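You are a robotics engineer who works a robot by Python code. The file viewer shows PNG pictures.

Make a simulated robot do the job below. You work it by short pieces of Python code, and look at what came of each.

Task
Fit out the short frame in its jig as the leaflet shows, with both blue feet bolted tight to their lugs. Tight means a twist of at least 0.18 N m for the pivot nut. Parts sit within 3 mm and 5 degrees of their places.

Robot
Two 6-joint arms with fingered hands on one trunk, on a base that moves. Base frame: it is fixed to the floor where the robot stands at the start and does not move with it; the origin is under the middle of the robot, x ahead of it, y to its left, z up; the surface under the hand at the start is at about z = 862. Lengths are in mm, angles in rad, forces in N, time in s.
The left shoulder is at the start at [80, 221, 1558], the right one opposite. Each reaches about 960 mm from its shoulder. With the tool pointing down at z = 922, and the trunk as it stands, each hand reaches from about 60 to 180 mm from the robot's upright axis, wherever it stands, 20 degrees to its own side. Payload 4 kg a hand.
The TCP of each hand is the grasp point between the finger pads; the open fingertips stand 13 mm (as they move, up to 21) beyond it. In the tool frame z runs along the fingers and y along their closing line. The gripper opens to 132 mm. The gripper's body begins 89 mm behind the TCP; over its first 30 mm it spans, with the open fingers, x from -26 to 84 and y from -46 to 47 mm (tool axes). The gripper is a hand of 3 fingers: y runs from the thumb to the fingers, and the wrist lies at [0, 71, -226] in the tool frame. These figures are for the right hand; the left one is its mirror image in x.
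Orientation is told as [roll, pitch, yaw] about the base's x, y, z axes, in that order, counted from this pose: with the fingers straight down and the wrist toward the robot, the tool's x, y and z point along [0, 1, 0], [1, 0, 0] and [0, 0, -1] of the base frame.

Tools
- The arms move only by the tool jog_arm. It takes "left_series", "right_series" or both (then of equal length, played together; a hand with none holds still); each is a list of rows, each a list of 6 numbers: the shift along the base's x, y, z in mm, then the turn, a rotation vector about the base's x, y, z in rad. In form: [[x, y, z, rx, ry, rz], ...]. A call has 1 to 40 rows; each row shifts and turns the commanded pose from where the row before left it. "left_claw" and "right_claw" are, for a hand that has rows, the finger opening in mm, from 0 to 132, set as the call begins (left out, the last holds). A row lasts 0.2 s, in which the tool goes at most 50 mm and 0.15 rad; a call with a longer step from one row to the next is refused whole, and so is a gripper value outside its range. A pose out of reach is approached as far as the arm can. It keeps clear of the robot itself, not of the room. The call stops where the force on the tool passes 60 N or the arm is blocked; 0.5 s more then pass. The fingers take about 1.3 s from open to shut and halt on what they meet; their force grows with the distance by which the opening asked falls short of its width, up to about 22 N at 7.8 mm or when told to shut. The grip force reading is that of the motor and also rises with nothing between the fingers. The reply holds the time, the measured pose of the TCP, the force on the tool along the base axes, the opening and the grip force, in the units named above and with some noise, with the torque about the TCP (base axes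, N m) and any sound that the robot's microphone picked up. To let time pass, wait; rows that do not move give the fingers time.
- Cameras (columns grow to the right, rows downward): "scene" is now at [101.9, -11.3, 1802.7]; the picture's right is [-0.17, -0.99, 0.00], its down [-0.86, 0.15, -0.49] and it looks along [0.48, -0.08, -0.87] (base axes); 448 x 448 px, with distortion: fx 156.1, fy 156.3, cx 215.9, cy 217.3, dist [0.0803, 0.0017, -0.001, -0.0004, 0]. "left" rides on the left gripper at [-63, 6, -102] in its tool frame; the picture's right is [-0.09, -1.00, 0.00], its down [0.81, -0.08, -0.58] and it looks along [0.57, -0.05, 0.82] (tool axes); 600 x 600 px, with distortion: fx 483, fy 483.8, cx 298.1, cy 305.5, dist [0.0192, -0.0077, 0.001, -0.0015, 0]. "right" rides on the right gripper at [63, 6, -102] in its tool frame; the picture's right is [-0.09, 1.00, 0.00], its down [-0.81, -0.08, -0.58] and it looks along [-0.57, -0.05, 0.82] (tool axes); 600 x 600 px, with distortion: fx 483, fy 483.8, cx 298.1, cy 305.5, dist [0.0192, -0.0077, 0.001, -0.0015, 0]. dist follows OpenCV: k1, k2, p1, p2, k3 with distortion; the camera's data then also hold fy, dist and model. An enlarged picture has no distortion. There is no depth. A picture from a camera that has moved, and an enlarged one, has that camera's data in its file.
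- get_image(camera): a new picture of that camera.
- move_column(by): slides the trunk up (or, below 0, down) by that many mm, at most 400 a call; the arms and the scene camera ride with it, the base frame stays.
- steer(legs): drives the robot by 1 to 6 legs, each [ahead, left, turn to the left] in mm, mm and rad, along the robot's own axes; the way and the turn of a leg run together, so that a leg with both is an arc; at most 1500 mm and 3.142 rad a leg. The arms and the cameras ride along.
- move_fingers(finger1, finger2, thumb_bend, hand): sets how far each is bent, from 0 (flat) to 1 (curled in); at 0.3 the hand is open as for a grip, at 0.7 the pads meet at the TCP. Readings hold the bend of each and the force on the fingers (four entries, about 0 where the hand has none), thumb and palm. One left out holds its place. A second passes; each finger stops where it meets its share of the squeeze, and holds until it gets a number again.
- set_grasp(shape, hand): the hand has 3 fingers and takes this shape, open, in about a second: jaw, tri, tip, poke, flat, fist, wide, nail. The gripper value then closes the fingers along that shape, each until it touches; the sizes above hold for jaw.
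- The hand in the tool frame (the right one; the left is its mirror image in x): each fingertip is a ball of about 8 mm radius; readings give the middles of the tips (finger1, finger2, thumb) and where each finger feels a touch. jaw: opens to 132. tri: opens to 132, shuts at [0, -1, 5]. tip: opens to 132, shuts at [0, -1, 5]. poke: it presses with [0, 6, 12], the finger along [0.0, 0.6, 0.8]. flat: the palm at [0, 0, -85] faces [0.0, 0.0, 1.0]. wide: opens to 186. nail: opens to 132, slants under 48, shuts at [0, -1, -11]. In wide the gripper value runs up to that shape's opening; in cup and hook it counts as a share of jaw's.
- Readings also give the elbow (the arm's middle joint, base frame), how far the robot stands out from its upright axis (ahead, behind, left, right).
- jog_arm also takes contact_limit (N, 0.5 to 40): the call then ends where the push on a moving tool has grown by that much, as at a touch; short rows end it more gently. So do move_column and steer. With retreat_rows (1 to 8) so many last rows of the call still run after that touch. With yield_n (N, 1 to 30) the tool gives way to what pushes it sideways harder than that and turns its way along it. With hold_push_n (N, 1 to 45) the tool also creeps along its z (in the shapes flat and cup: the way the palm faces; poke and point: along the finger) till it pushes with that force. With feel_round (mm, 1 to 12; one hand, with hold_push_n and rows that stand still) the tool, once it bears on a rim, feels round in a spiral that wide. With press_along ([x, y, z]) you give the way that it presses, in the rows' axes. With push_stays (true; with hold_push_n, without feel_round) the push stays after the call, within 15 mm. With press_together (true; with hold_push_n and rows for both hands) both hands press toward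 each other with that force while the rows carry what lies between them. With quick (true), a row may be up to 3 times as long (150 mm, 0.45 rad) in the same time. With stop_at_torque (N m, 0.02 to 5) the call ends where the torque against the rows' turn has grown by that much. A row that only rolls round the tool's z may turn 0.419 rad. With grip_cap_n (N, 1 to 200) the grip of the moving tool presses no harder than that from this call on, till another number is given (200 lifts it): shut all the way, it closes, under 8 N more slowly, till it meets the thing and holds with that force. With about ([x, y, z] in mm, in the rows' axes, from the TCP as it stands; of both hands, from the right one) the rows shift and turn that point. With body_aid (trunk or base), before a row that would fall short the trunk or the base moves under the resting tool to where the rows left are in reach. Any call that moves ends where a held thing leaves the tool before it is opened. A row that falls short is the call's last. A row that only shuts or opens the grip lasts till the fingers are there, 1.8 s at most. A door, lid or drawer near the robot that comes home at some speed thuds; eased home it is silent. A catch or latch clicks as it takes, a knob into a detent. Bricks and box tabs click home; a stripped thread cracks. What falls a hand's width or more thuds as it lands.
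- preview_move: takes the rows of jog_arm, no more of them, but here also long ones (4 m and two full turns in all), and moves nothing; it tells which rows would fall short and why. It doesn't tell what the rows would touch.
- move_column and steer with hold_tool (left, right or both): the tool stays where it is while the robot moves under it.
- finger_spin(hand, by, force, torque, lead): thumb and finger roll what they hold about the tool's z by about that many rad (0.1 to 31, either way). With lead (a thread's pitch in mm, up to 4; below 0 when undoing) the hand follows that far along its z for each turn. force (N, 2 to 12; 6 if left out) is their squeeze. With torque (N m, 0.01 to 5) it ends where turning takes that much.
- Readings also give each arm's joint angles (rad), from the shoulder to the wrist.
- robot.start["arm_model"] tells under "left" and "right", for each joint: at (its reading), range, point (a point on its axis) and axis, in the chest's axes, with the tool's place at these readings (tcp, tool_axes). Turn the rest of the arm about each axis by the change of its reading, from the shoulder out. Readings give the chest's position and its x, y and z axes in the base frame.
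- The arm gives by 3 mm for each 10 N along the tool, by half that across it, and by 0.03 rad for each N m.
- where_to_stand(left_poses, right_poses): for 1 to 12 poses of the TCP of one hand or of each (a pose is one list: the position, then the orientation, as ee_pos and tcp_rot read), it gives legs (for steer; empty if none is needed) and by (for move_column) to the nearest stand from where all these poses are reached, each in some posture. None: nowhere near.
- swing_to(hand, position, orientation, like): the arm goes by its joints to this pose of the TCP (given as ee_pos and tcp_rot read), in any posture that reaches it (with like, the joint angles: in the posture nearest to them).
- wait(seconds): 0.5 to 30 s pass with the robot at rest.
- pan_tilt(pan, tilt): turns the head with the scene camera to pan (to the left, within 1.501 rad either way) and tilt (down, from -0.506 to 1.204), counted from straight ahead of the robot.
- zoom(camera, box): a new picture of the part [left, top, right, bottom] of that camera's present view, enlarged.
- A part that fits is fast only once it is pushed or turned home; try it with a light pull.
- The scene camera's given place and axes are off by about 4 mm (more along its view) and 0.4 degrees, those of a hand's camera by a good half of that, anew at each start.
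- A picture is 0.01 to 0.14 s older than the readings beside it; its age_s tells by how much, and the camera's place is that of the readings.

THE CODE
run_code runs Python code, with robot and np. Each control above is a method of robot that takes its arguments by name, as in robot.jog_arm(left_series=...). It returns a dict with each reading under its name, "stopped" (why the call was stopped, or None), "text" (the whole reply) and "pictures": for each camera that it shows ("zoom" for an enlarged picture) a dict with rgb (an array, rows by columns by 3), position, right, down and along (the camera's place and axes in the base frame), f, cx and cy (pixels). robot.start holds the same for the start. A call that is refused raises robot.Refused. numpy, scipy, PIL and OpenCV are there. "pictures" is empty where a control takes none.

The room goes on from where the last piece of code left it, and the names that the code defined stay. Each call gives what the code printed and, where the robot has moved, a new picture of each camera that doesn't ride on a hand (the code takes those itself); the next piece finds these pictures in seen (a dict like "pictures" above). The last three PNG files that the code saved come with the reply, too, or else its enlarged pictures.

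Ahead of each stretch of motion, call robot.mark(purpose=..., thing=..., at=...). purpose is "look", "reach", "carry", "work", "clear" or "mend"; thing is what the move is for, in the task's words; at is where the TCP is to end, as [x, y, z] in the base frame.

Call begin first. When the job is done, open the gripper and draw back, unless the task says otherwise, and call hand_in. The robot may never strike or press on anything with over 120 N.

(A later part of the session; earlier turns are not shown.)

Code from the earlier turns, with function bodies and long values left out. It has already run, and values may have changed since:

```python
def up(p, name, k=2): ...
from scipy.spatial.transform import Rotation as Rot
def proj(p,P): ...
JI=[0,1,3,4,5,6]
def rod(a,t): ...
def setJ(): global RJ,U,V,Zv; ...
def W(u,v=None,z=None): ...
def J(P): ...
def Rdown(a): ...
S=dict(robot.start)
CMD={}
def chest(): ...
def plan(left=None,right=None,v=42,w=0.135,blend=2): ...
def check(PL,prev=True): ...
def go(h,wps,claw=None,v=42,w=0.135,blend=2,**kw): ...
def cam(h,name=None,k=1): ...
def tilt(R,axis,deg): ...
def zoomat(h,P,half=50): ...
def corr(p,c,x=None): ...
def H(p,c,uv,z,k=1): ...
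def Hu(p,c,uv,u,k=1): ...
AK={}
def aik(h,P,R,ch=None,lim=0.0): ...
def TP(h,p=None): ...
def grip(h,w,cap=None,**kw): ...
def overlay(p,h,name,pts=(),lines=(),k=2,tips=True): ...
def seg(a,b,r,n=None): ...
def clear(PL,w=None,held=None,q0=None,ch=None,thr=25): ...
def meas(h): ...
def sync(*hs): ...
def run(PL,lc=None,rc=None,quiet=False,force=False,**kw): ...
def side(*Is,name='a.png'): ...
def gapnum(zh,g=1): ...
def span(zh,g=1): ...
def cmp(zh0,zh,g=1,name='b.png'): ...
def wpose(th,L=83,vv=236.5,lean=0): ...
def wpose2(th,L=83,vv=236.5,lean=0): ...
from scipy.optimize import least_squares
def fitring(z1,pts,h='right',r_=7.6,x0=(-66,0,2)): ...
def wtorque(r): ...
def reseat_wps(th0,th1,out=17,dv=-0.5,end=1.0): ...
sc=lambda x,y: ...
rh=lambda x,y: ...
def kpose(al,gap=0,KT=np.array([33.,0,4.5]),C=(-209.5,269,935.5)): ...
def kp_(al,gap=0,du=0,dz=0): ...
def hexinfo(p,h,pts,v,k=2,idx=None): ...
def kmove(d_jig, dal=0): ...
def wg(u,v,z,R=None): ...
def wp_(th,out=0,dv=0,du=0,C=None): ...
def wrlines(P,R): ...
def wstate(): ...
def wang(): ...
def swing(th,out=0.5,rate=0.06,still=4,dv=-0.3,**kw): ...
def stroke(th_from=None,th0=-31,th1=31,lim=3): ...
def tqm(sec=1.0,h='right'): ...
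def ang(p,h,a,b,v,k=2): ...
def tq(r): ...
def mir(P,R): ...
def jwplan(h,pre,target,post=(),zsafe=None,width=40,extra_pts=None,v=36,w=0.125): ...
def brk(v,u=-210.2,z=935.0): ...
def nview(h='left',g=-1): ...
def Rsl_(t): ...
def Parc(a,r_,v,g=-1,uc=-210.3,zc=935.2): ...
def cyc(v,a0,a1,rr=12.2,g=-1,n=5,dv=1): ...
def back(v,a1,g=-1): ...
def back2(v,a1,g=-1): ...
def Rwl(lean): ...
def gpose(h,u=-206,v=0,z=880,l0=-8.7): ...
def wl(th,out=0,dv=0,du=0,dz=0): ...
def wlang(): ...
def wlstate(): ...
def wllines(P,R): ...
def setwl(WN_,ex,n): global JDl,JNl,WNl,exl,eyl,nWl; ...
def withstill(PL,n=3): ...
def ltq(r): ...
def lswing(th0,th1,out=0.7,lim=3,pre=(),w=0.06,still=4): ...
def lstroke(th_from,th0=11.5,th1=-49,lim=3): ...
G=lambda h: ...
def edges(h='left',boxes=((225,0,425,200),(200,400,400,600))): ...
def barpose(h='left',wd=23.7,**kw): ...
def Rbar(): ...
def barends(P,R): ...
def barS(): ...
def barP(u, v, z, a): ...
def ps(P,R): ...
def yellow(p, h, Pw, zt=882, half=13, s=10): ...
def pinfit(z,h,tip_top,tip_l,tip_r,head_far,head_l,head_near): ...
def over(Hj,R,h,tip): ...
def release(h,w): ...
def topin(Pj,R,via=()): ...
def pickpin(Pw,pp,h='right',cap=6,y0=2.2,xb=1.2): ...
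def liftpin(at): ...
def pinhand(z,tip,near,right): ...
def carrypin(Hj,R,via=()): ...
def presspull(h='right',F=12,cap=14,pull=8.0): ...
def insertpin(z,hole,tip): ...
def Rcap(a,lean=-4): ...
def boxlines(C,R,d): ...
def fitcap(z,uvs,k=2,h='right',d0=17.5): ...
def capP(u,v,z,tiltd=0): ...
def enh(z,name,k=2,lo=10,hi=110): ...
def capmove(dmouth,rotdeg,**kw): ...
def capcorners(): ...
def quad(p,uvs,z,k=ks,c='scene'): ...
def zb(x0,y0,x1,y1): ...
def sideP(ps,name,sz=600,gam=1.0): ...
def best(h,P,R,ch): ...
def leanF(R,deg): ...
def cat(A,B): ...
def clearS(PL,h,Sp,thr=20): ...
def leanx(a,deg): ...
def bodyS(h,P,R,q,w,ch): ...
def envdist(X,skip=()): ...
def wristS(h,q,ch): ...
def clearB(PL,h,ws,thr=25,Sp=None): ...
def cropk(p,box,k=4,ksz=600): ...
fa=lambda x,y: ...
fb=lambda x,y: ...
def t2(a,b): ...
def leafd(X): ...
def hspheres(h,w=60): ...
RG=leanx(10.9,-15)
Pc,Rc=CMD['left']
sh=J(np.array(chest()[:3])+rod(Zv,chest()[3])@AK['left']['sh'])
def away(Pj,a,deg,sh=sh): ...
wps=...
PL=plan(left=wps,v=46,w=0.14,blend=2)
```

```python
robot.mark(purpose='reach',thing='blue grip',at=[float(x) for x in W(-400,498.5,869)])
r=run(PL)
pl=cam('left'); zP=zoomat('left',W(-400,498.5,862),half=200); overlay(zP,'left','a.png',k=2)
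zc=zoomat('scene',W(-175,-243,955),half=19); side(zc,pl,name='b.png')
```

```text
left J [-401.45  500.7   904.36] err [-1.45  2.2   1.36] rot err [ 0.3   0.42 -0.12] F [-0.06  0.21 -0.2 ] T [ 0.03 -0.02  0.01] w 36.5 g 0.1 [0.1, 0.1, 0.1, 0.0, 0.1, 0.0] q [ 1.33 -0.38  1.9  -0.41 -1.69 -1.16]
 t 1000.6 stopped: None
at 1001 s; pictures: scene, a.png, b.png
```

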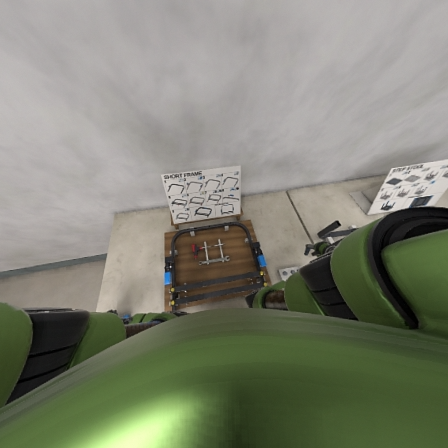

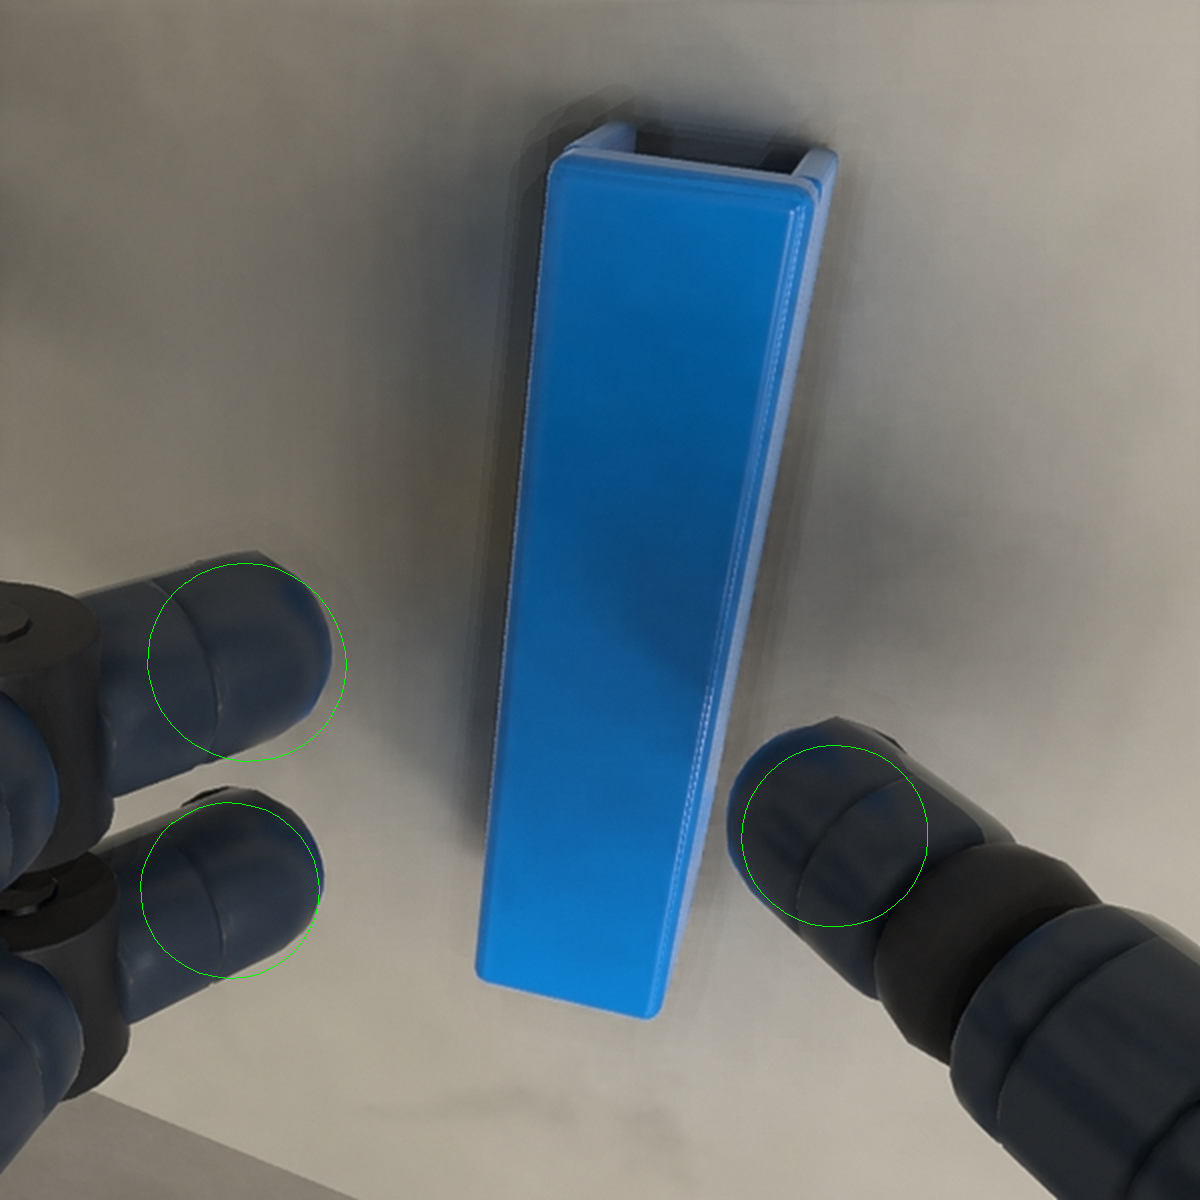

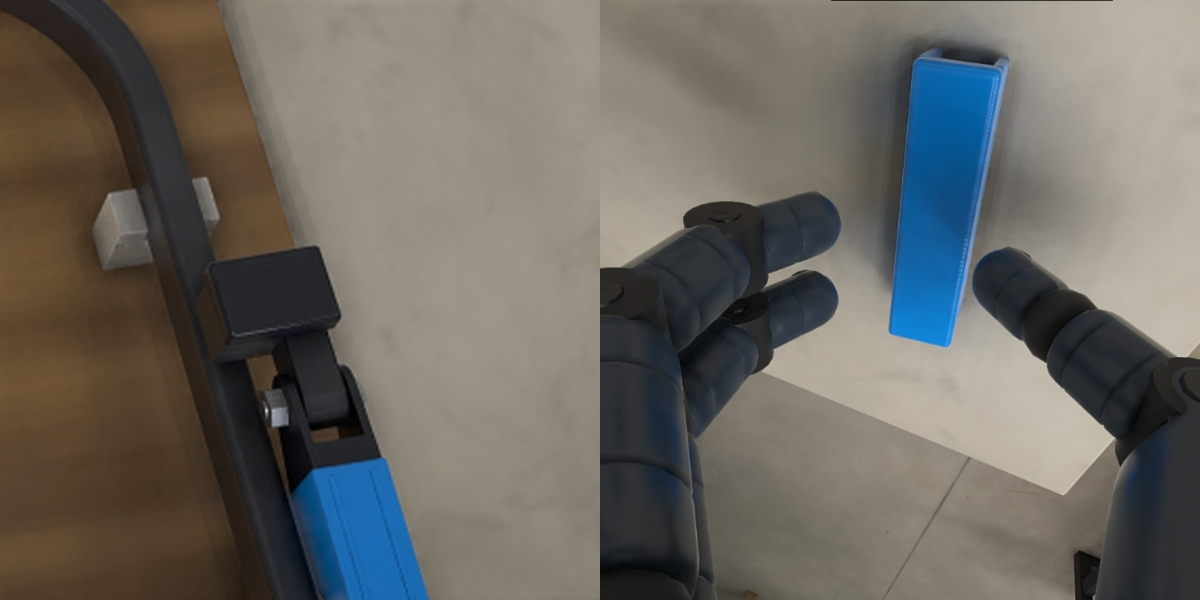

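```python
zE=robot.zoom(camera='left',box=[300,20,430,150])['pictures']['zoom']; up(zE,'a.png',2)
print('feet',H(zP,'left',(608,120),850,2),H(zP,'left',(636,125),850,2),H(zP,'left',(810,147),850,2),H(zP,'left',(840,152),850,2))
for zt in (866,868,870,872):
    Y=quad(zP,[(552,150),(817,184),(661,1022),(474,980)],zt,k=2,c='left')
```

```text
feet [-381.84  456.24  850.  ] [-384.61  455.82  850.  ] [-401.15  452.52  850.  ] [-403.97  452.06  850.  ]
   [[-380.4, 457.5], [-403.4, 452.8], [-421.9, 545.5], [-398.3, 550.4]] c [-401.   501.6  866. ] sides [23.5, 94.5, 24.1, 94.7] long dir 11.6
   [[-380.7, 457.1], [-403.5, 452.5], [-421.7, 543.9], [-398.5, 548.7]] c [-401.1  500.6  868. ] sides [23.2, 93.2, 23.7, 93.3] long dir 11.6
   [[-381.1, 456.7], [-403.5, 452.2], [-421.5, 542.3], [-398.6, 547.0]] c [-401.2  499.6  870. ] sides [22.9, 91.8, 23.4, 92.0] long dir 11.6
   [[-381.5, 456.4], [-403.6, 451.9], [-421.3, 540.7], [-398.7, 545.3]] c [-401.3  498.6  872. ] sides [22.5, 90.5, 23.0, 90.6] long dir 11.6
at 1001 s; pictures: a.png
```

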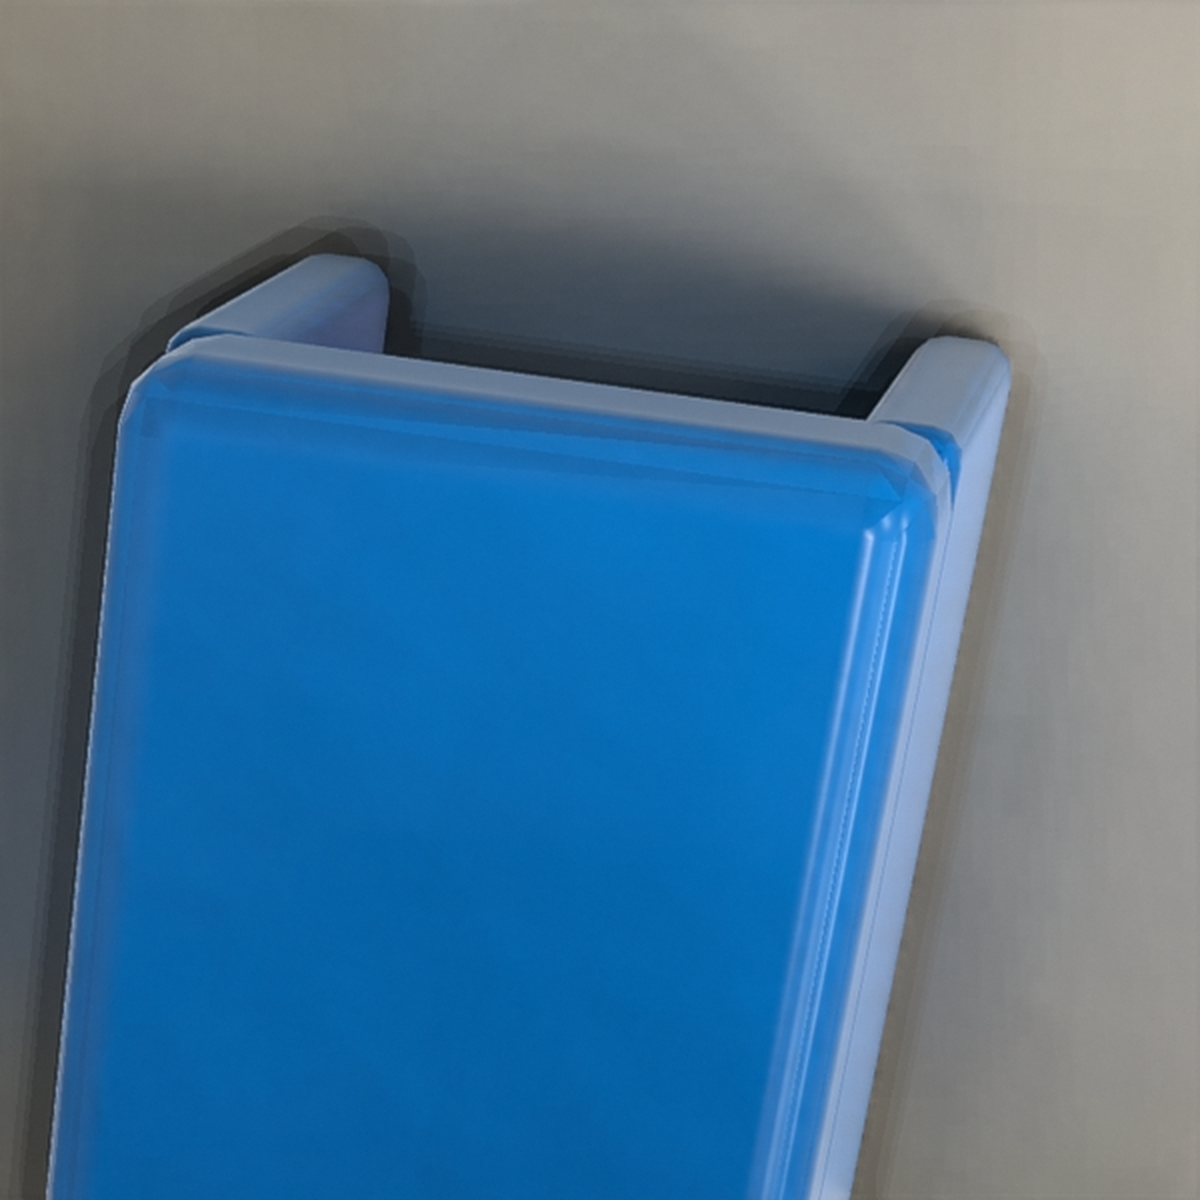

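```python
RG=leanx(11.6,-15); Cg=W(-401.35,498.4,865)
P,R=TP('left',zP); Pc,Rc=CMD['left']; e=(P-Pc)*0.6; e[2]=0
Pt=Cg-RG@np.array([0,0,4.6])-e; R1=tilt(Rc,Zv,0.8)
r=go('left',[(np.r_[Pt[:2],890],R1)],claw=31,v=10,blend=1)
pl=cam('left'); zP2=zoomat('left',W(-400,498.5,865),half=200); overlay(zP2,'left','a.png',k=2); print(S['left_fingertips'])
```

```text
left J [-402.21  498.    890.6 ] err [0.06 0.31 0.6 ] rot err [0.16 0.13 0.1 ] F [-0.52 -1.23 -0.8 ] T [-0.    0.03  0.01] w 30.2 g 0.1 [0.0, 0.1, 0.0, 0.1, 0.0, 0.1] q [ 1.33 -0.38  1.86 -0.4  -1.66 -1.13]
 t 1001.5 stopped: None
[[-10.9, 24.0, 5.2], [12.4, 24.4, 5.2], [-0.7, -24.4, 4.9]]
at 1002 s; pictures: scene, a.png
```

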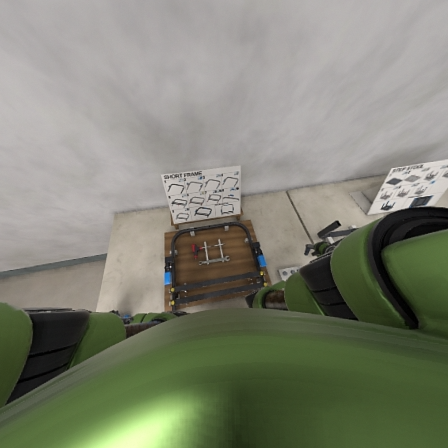

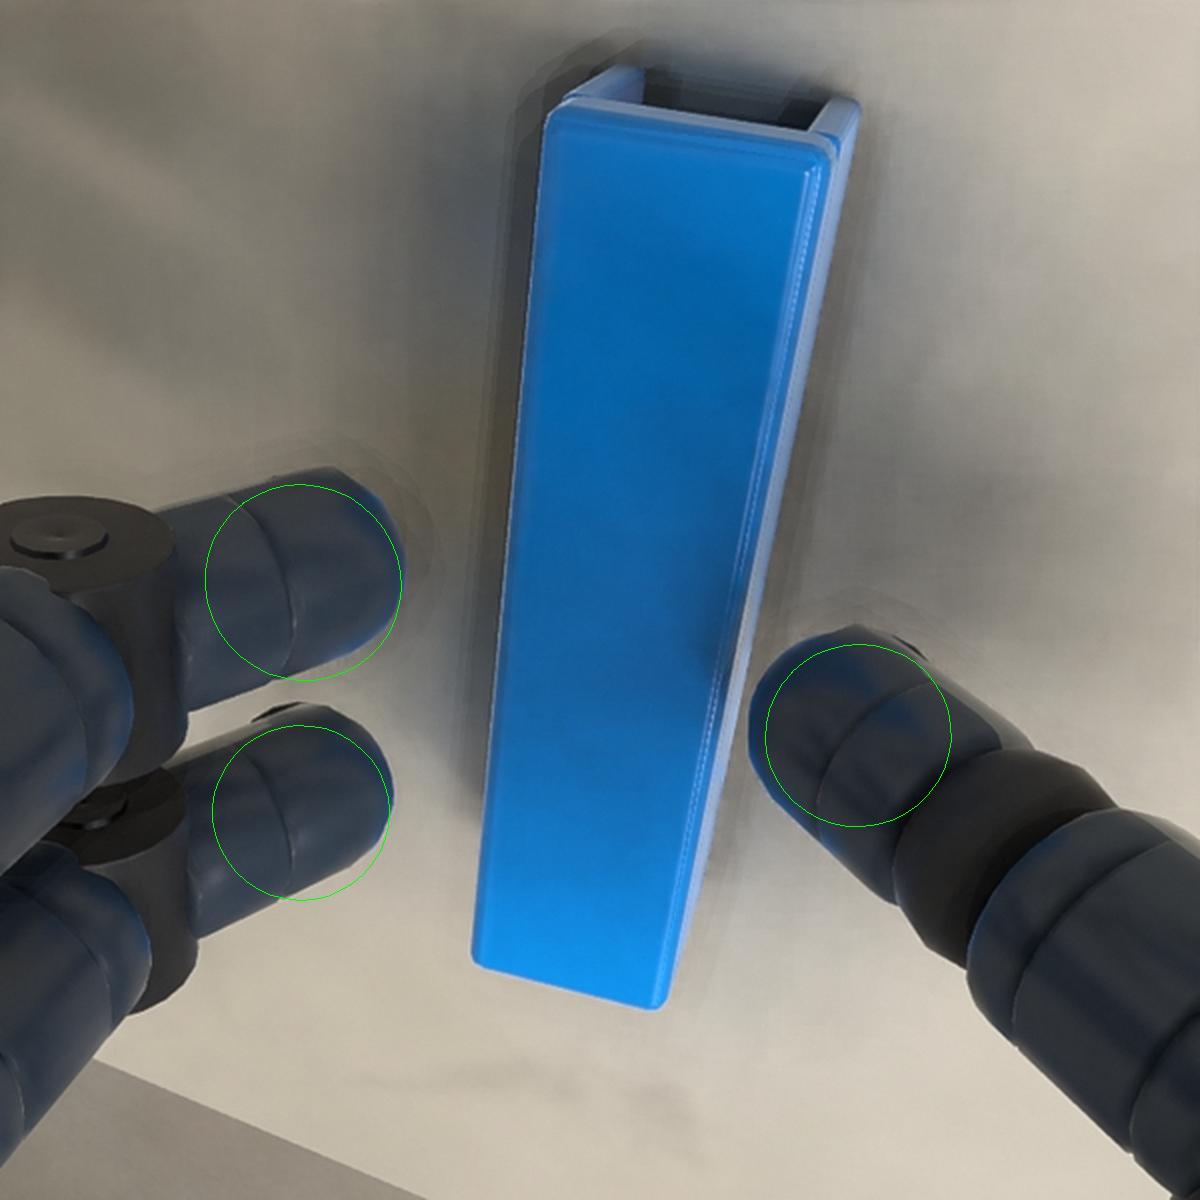

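```python
Y=quad(zP2,[(546,98),(838,137),(667,1014),(470,964)],872,k=2,c='left')
P,R=TP('left',zP2); mid=P+R@np.array([-0.8,0.5,4.6]); d=W(Y.mean(0))-mid; d[2]=0; print(d@RJ)
assert np.linalg.norm(d)<4
Pc,Rc=CMD['left']; P1=Pc+d
r=go('left',[(P1+np.array([0,0,-8.]),Rc),(P1+np.array([0,0,-27.]),Rc)],v=5,blend=0.5,contact_limit=2.0)
print(meas('left')[0][2],S['left_touch'])
assert r['stopped'] and meas('left')[0][2]<874
r=grip('left',0,cap=10); print(S['left_touch']); sync('left')
zP3=zoomat('left',W(-401,498.5,865),half=200); overlay(zP3,'left','a.png',k=2)
```

```text
[[-380.8, 455.0], [-403.1, 450.2], [-420.7, 539.2], [-398.2, 543.7]] c [-400.7  497.   872. ] sides [22.8, 90.7, 23.0, 90.3] long dir 11.8
[-0.26 -0.56  0.  ]
left J [-402.97  497.93  870.63] err [-0.44  0.37 -0.13] rot err [-0.02 -0.   -0.05] F [-0.71  0.02  0.3 ] T [0.01 0.03 0.01] w 31.2 g 0.0 [0.0, 0.0, 0.2, 0.0, 0.5, 0.0] q [ 1.33 -0.37  1.79 -0.4  -1.61 -1.11]
 t 1003.3 stopped: stopped in row 6 (left hand): the force on the tool changed by as much as was asked; the commanded pose now lies on the row's line, as far along as the tool got
   > stopped in row 6 (left hand): the force on the tool changed by as much as was asked; the commanded pose now lies on the row's line, as far along as the tool got
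870.7663501871189 [None, None, [-4.7, -26.9, 14.6]]
left J [-403.16  497.97  870.6 ] err [-0.63  0.41 -0.16] rot err [ 0.04 -0.08 -0.04] F [ 0.67 -0.83  0.3 ] T [ 0.01 -0.03 -0.02] w 19.8 g 10.2 [4.9, 4.0, 0.0, 0.0, 9.0, 0.0] q [ 1.33 -0.37  1.79 -0.4  -1.61 -1.11]
 t 1004.5 stopped: None
   > left_mean force: [0.09, -0.02, 0.33]
   > right_mean force: [-0.26, 0.14, -0.19]
   tips [[-11.9, 17.2, 4.9], [11.5, 17.8, 4.4], [-0.3, -17.8, 4.1]]
[[-11.6, 12.0, 3.5], [12.3, 11.0, 3.6], [0.3, -12.1, 5.1]]
at 1005 s; pictures: scene, a.png
```

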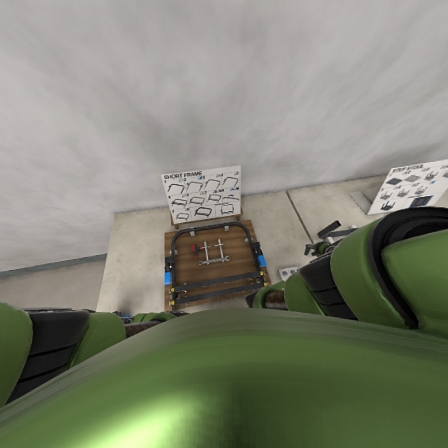

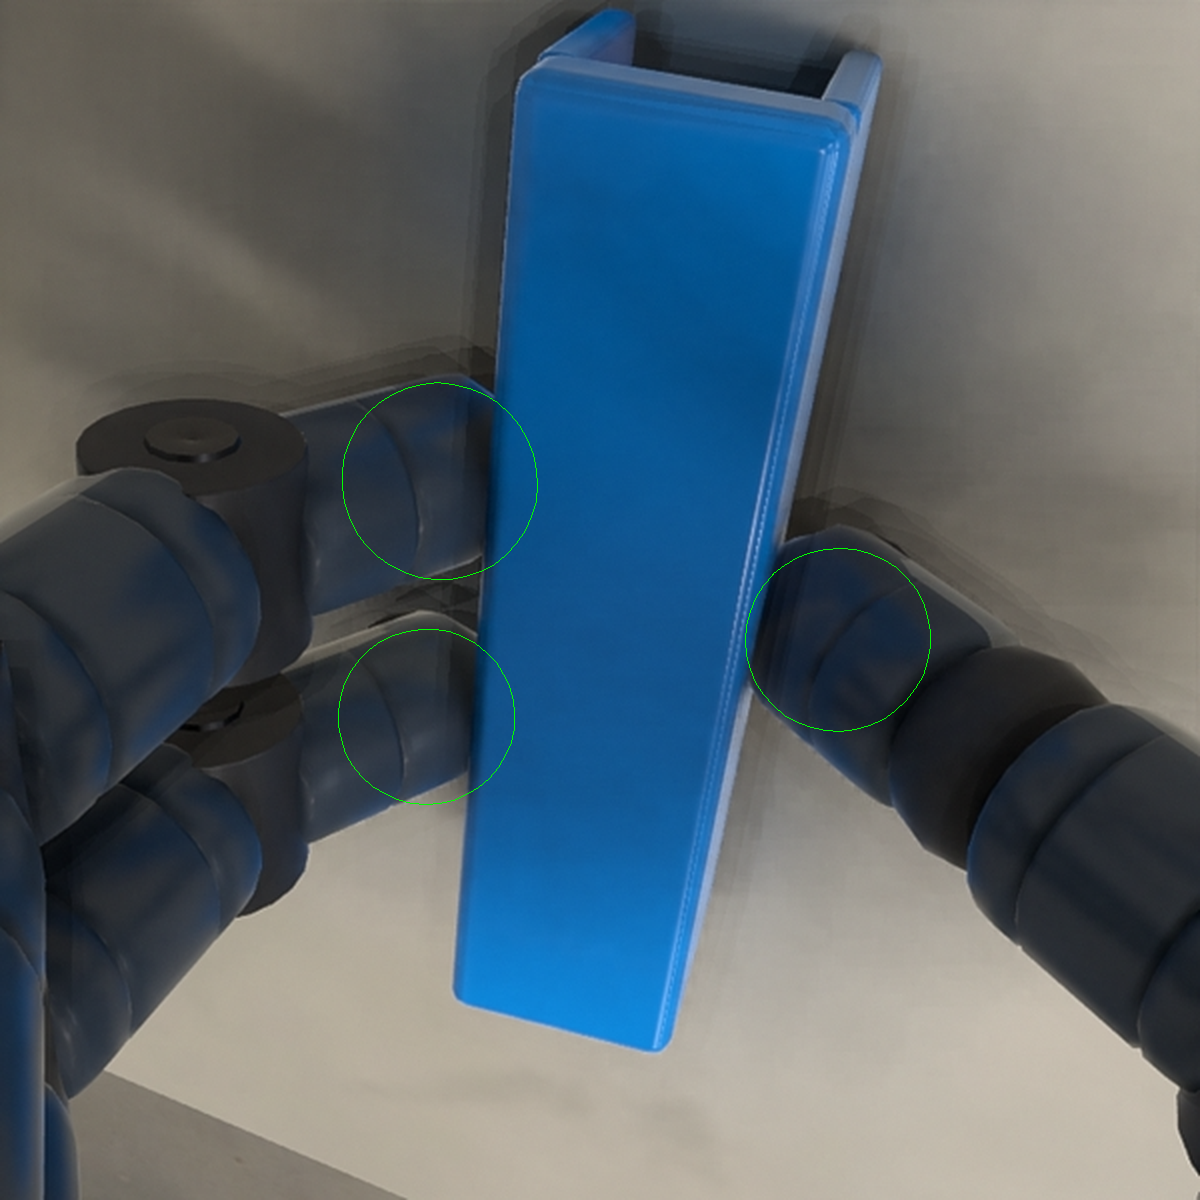

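```python
RGB=leanx(0,-15); Pc,Rc=CMD['left']
Pb=W(-1.0,-0.8,948)-RGB@np.array([0,0,4.6]); print(J(Pb))
wps=[(Pc+np.array([0,0,45.]),Rc),away((-290,525,960),355,15),away((-150,450,1000),345,22),away((-75,260,1010),340,26),away((-35,90,990),350,24),(Pb+RJ@np.array([-6,5,12]),leanx(-1,-17)),(Pb,RGB)]
PL=plan(left=wps,v=44,w=0.13,blend=2)
Sg=np.array(seg([-36,2,10],[36,2,10],13))
check(PL); clearB(PL,'left',20,thr=30,Sp=Sg)
q=[q for q in aik('left',Pb-np.array([0,0,30.]),RGB) if q[5]<0][0]; print(q[JI],{n:round(float(x),1) for n,x in envdist(bodyS('left',Pb-np.array([0,0,30.]),RGB,q,20,chest())).items() if x<30})
```

```text
[ -2.19  -0.8  952.44]
left 21 rows; end q [-0.54  0.43  1.12  0.23 -1.92  0.58] min margin 0.00@9 max err 0.127 dq 0.19
left hand would fall short: row 10, 11, 12, 13, 14, 15, 16, 17, 18, 19, 20 (row 10: joint 5 at its end (1 is at the shoulder); short by 12.0 mm and 0.017 rad; another posture of the arm reaches the last pose; with body_aid the robot looks for a place from which the rows are in reach)
left fingertips at the last pose, as now bent (base frame): [[903.0, -132.0, 952.0], [900.0, -108.0, 952.0], [867.0, -126.0, 944.0]]
left near: {'table': (-2, 0), 'bow': (8, 21), 'shelf': (19, 21), 'leaflet': (16, 21)}
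[-0.54  0.45  1.    0.23 -1.82  0.55] {'bow': 0.8, 'shelf': 3.9, 'leaflet': 3.4}
at 1005 s; pictures: scene
```

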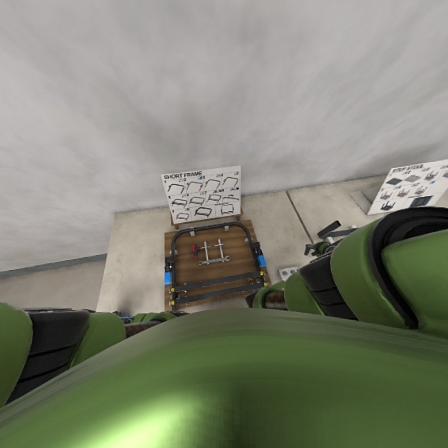

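```python
wps=[(Pc+np.array([0,0,42.]),Rc),away((-290,530,935),0,17),away((-120,450,965),355,27),away((-50,260,980),350,31),away((-25,90,972),355,27),(Pb+RJ@np.array([-6,6,9]),leanx(-1,-18)),(Pb,RGB)]
PL=plan(left=wps,v=44,w=0.13,blend=2)
check(PL); clearB(PL,'left',20,thr=40,Sp=Sg)
```

```text
left 22 rows; end q [-0.54  0.43  1.12  0.23 -1.92  0.58] min margin 0.06@16 max err 0.000 dq 0.18
every row is in reach
left fingertips at the last pose, as now bent (base frame): [[903.0, -132.0, 952.0], [900.0, -109.0, 952.0], [867.0, -126.0, 944.0]]
left near: {'table': (-2, 0), 'legL': (33, 14), 'bow': (8, 22), 'cornL': (29, 17), 'shelf': (19, 22), 'leaflet': (16, 22)}
at 1005 s; pictures: scene
```

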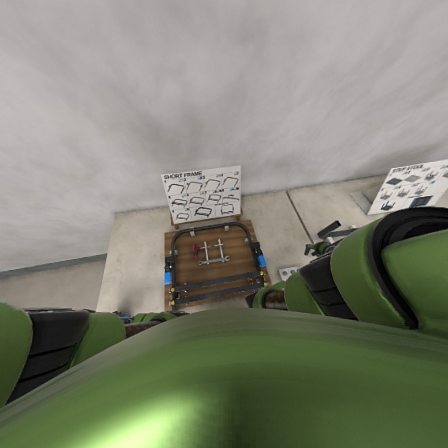

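```python
robot.mark(purpose='carry',thing='blue grip to the middle of the bow',at=[float(x) for x in Pb-np.array([0,0,30.])])
r=run(PL)
pl=cam('left'); up(pl,'a.png',2)
zh=zoomat('scene',W(-1,0,940),half=22); zE=robot.zoom(camera='left',box=[250,20,450,220])['pictures']['zoom']; up(zE,'b.png',2); up(zh,'c.png',2)
```

```text
left J [ -2.6   -0.59 951.53] err [-0.41  0.21 -0.91] rot err [-0.14 -0.05 -0.02] F [ 0.45  0.23 -1.2 ] T [-0.03 -0.   -0.02] w 19.6 g 10.1 [4.9, 3.9, 0.1, 0.0, 9.0, 0.0] q [-0.54  0.41  1.15  0.24 -1.93  0.58]
 t 1009.5 stopped: None
at 1009 s; pictures: scene, a.png, b.png, c.png
```

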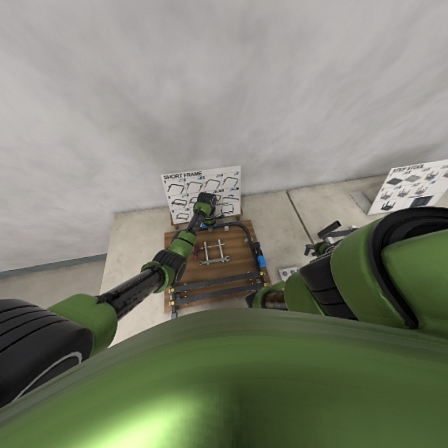

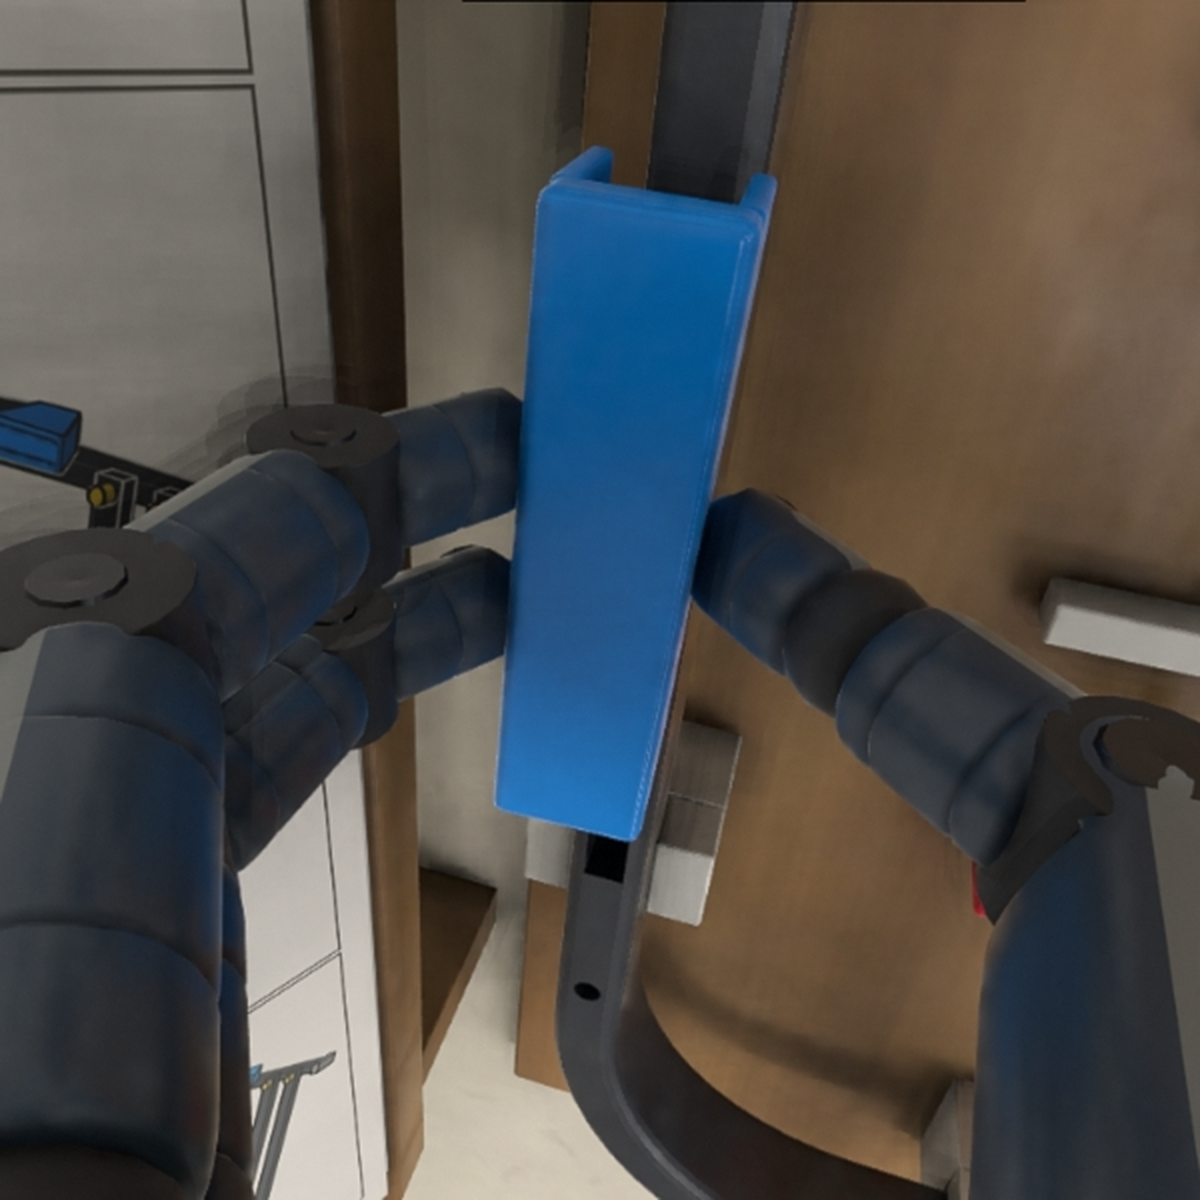

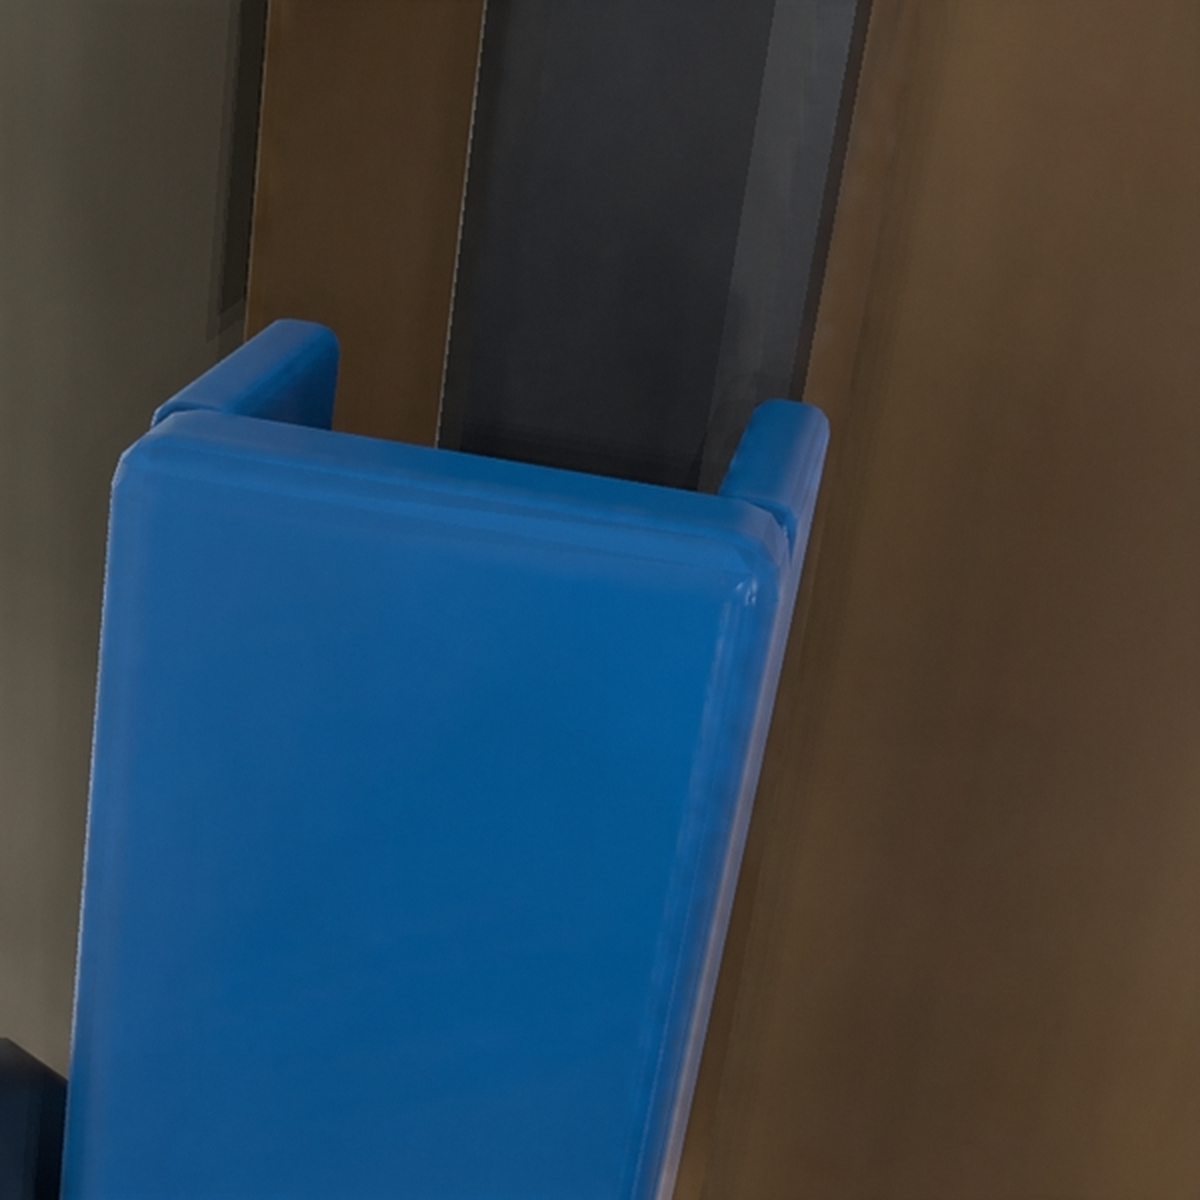

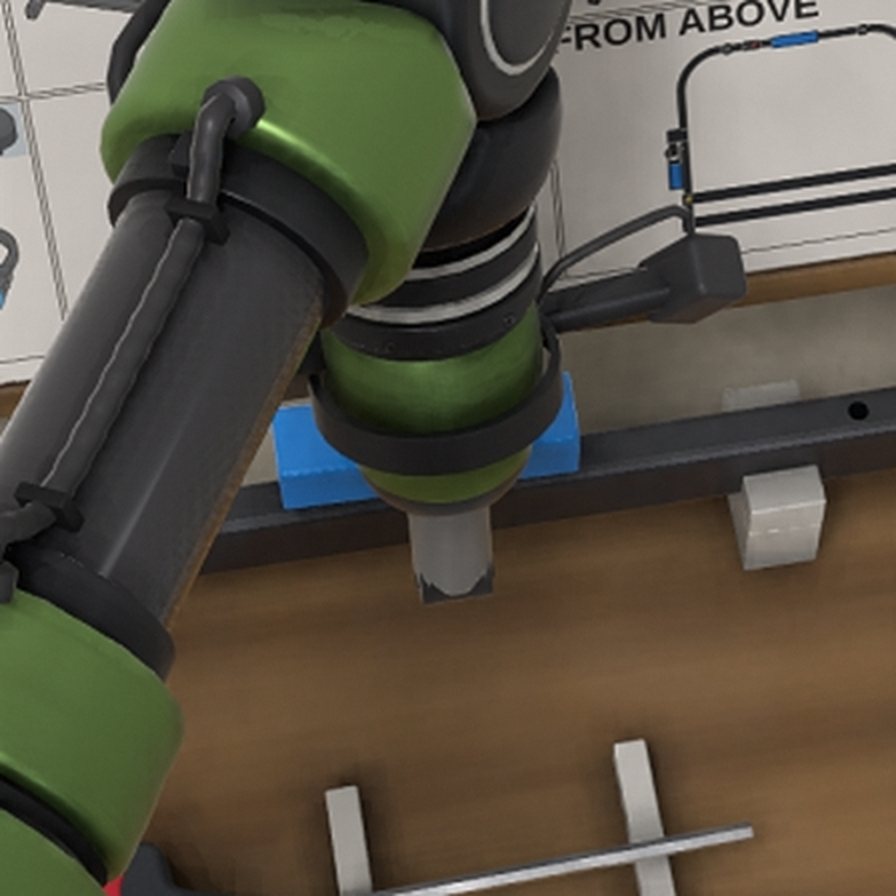

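```python
def fitobj(obs,X0,R0_,h='left',sr=(0.05,0.05,0.05)):
    def pose_(x): return X0+x[:3], Rot.from_rotvec(x[3:]).as_matrix()@R0_
    def res(x):
        C,Rg=pose_(x); o=[]
        for p,uv,k,m in obs:
            q=corr(p,h); X=W(C+Rg@np.array(m,float)); d=(proj(q,X)-((np.array(uv)+0.5)/k-0.5)); o+=list(d*np.linalg.norm(X-q['position'])/p['f']/0.15)
        return np.array(o+list(x[3:]/np.array(sr)))
    s=least_squares(res,np.zeros(6)); C,Rg=pose_(s.x)
    print('C',C.round(2),'rot(deg about u,v,z)',np.degrees(Rot.from_matrix(Rg@R0_.T).as_rotvec()).round(2),'res mm',(res(s.x)[:-3]*0.15).round(1)); return C,Rg
M=dict(fo=(11.25,-45,0),fi=(8.4,-45,0),ni=(-8.4,-45,0),no=(-11.25,-45,0),tf=(11.25,-45,22),tn=(-11.25,-45,22),ef=(11.25,45,22),en=(-11.25,45,22))
Rz=lambda a:rod(np.array([0,0,1.]),np.radians(a))
print('on table:'); fitobj([(zP2,uv,2,M[k]) for k,uv in dict(fo=(615,63),fi=(646,68),ni=(830,96),no=(862,102),tf=(546,98),tn=(838,137),ef=(470,964),en=(667,1014)).items()],np.array([-400.7,497,850]),Rz(11.7))
print('gripped:'); fitobj([(zP3,uv,2,M[k]) for k,uv in dict(fo=(605,7),fi=(636,12),ni=(846,49),no=(883,56),tf=(520,58),tn=(856,114),ef=(452,998),en=(671,1057)).items()],np.array([-400.7,497,850]),Rz(11.7))
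print('now:'); Cn,Rn_=fitobj([(pl,uv,2,M[k]) for k,uv in dict(ef=(495,806),en=(637,843)).items()]+[(zE,uv,2,M[k]) for k,uv in dict(fo=(278,316),fi=(340,326),ni=(762,396),no=(832,409),tf=(117,420),tn=(792,530)).items()],np.array([-1,-1,931.]),np.eye(3))
print('hole',H(pl,'left',(587,991),920.6,2),'slot end',H(pl,'left',(584,874),920.6,2),H(pl,'left',(622,883),920.6,2))
print('bow edges: far',H(zE,'left',(486,0),919.3,2),H(zE,'left',(437,447),919.3,2),'near top',H(zE,'left',(775,0),920.6,2),H(zE,'left',(712,400),920.6,2),'near side',H(zE,'left',(857,0),918,2),H(zE,'left',(795,390),918,2))
```

```text
on table:
C [-400.96  497.2   849.84] rot(deg about u,v,z) [ 0.71  0.69 -0.43] res mm [-0.   0.  -0.1 -0.  -0.  -0.   0.  -0.2  0.3 -0.2 -0.3  0.3  0.3  0.1 -0.2  0.1]
gripped:
C [-401.13  498.    850.99] rot(deg about u,v,z) [ 0.77 -0.75 -1.2 ] res mm [-0.3  0.1  0.1  0.1  0.1 -0.   0.1 -0.1  0.1 -0.1 -0.1  0.   0.3  0.1 -0.3 -0.1]
now:
C [ -0.04  -0.88 931.89] rot(deg about u,v,z) [-0.08 -2.29 -1.31] res mm [-0.   0.   0.1 -0.1 -0.3 -0.   0.1  0.   0.   0.   0.2  0.   0.1 -0.1 -0.2  0.1]
hole [ -1.74 133.1  920.6 ] slot end [  2.36  94.11 920.6 ] [ -5.84  93.62 920.6 ]
bow edges: far [  5.68 -56.75 919.3 ] [  5.64 -39.63 919.3 ] near top [ -6.17 -58.09 920.6 ] [ -6.22 -43.39 920.6 ] near side [ -9.11 -58.27 918.  ] [ -9.37 -43.81 918.  ]
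at 1009 s; pictures: none, as the robot has not moved
```

```python
hr=H(zh,'scene',(858,410),920.6,2); a=Hu(zh,'scene',(284,509),-11.3+0.5,2); b=Hu(zh,'scene',(580,470),-11.3+0.5+0.9,2)
print(hr,a,b,'grip centre v',(a[1]+b[1])/2,'hole centre v',hr[1]+135.0,'len',a[1]-b[1])
a=H(zh,'scene',(284,509),932,2); b=H(zh,'scene',(580,470),932,2); print(a,b,(a[1]+b[1])/2)
```

```text
[  -0.54 -136.13  920.6 ] [-10.8   43.94 934.34] [ -9.9  -46.63 927.96] grip centre v -1.347287841337991 hole centre v -1.1317831627391968 len 90.56514426592469
[ -9.69  43.96 932.  ] [-11.82 -46.25 932.  ] -1.1456067369310539
at 1009 s; pictures: none, as the robot has not moved
```

```python
def objmove(h,Cj,d,wdeg):
    Pc,Rc=CMD[h]; P,R=TP(h); Q=Rot.from_rotvec(RJ@np.radians(wdeg)).as_matrix(); C=W(Cj)
    return Pc+(Q@(P-C)-(P-C))+RJ@np.array(d,float), Q@Rc
P1,R1=objmove('left',Cn,[-1.7,-0.2,0],[0.3,2.2,1.25]); print((P1-CMD['left'][0])@RJ)
r=go('left',[(P1+np.array([0,0,-5.]),R1),(P1+np.array([0,0,-35.]),R1)],v=4,blend=0.5,contact_limit=3)
print(meas('left')[0][2],S['left_touch'],S['left_finger forces'])
pl2=cam('left'); up(pl2,'a.png',2)
```

```text
[-0.95 -0.35  0.08]
left J [ -2.44  -1.67 942.65] err [-1.12  0.26 -0.28] rot err [-0.02 -0.05 -0.01] F [0.16 0.89 0.4 ] T [-0.02 -0.01 -0.01] w 19.2 g 9.6 [5.0, 4.0, 0.1, 0.0, 9.0, 0.1] q [-0.53  0.45  1.06  0.26 -1.91  0.59]
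 t 1011.0 stopped: stopped in row 5 (left hand): the force on the tool changed by as much as was asked; the commanded pose now lies on the row's line, as far along as the tool got
   > stopped in row 5 (left hand): the force on the tool changed by as much as was asked; the commanded pose now lies on the row's line, as far along as the tool got
942.9225233311006 [[-10.3, 10.7, 3.2], [12.0, 12.1, 4.0], [0.3, -12.1, 5.1]] [5.0, 4.0, 0.1, 0.0, 9.0, 0.1]
at 1011 s; pictures: scene, a.png
```

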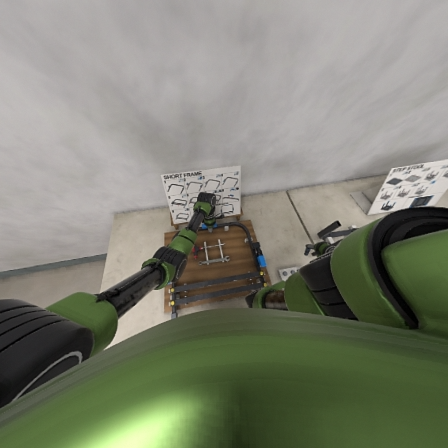

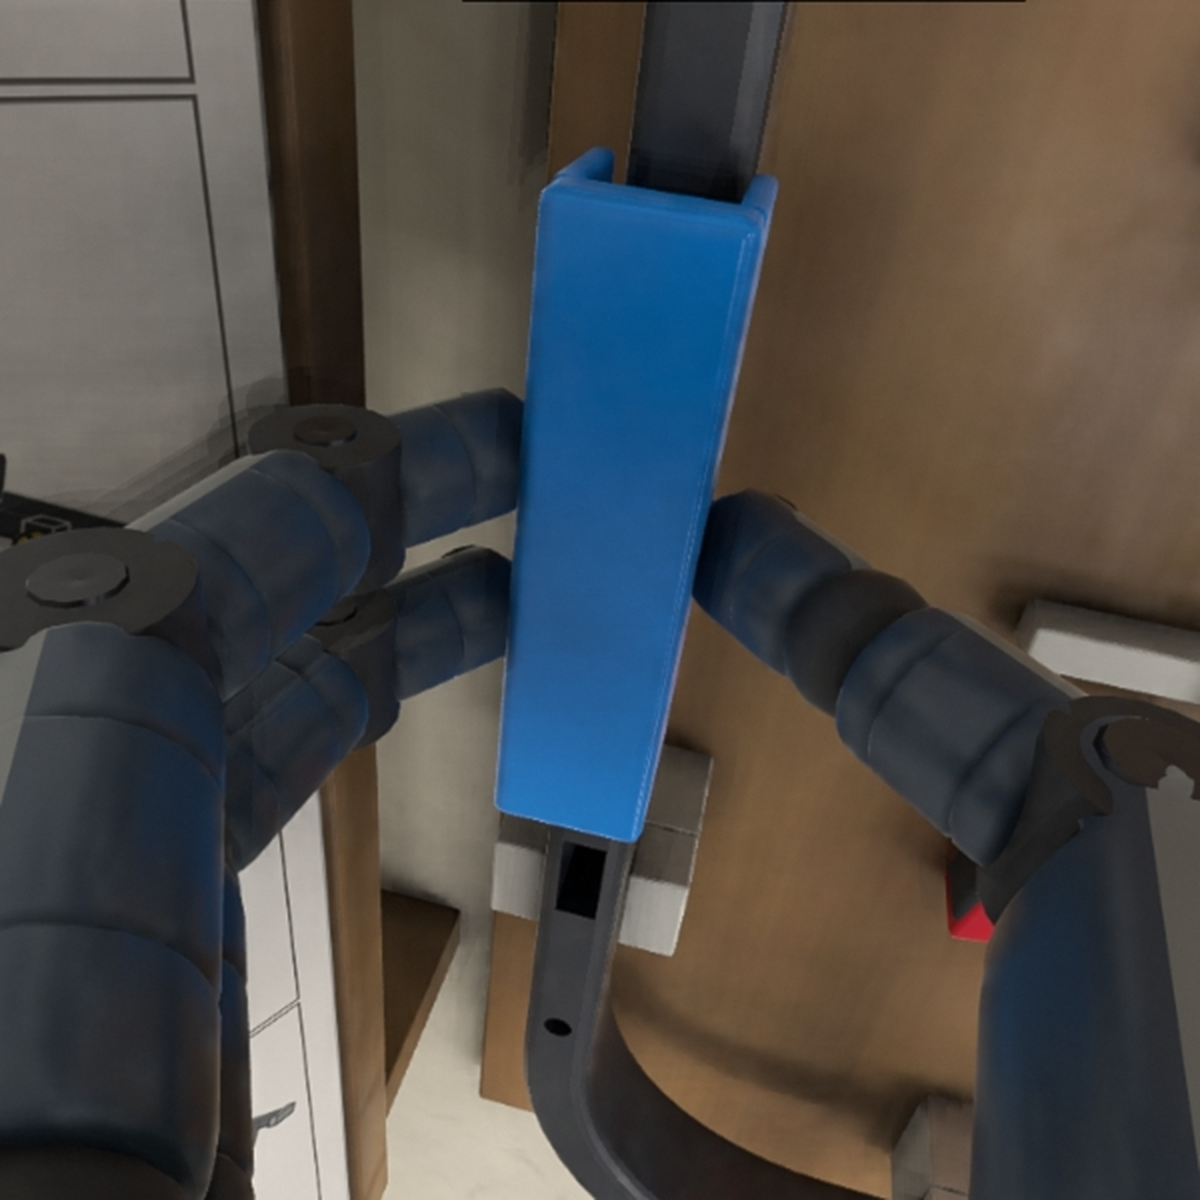

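```python
zE2=robot.zoom(camera='left',box=[250,20,450,220])['pictures']['zoom']; enh(zE2,'a.png',k=2,lo=0,hi=150)
zE3=robot.zoom(camera='left',box=[220,380,370,530])['pictures']['zoom']; enh(zE3,'b.png',k=2,lo=0,hi=150)
```

```text
at 1011 s; pictures: a.png, b.png
```

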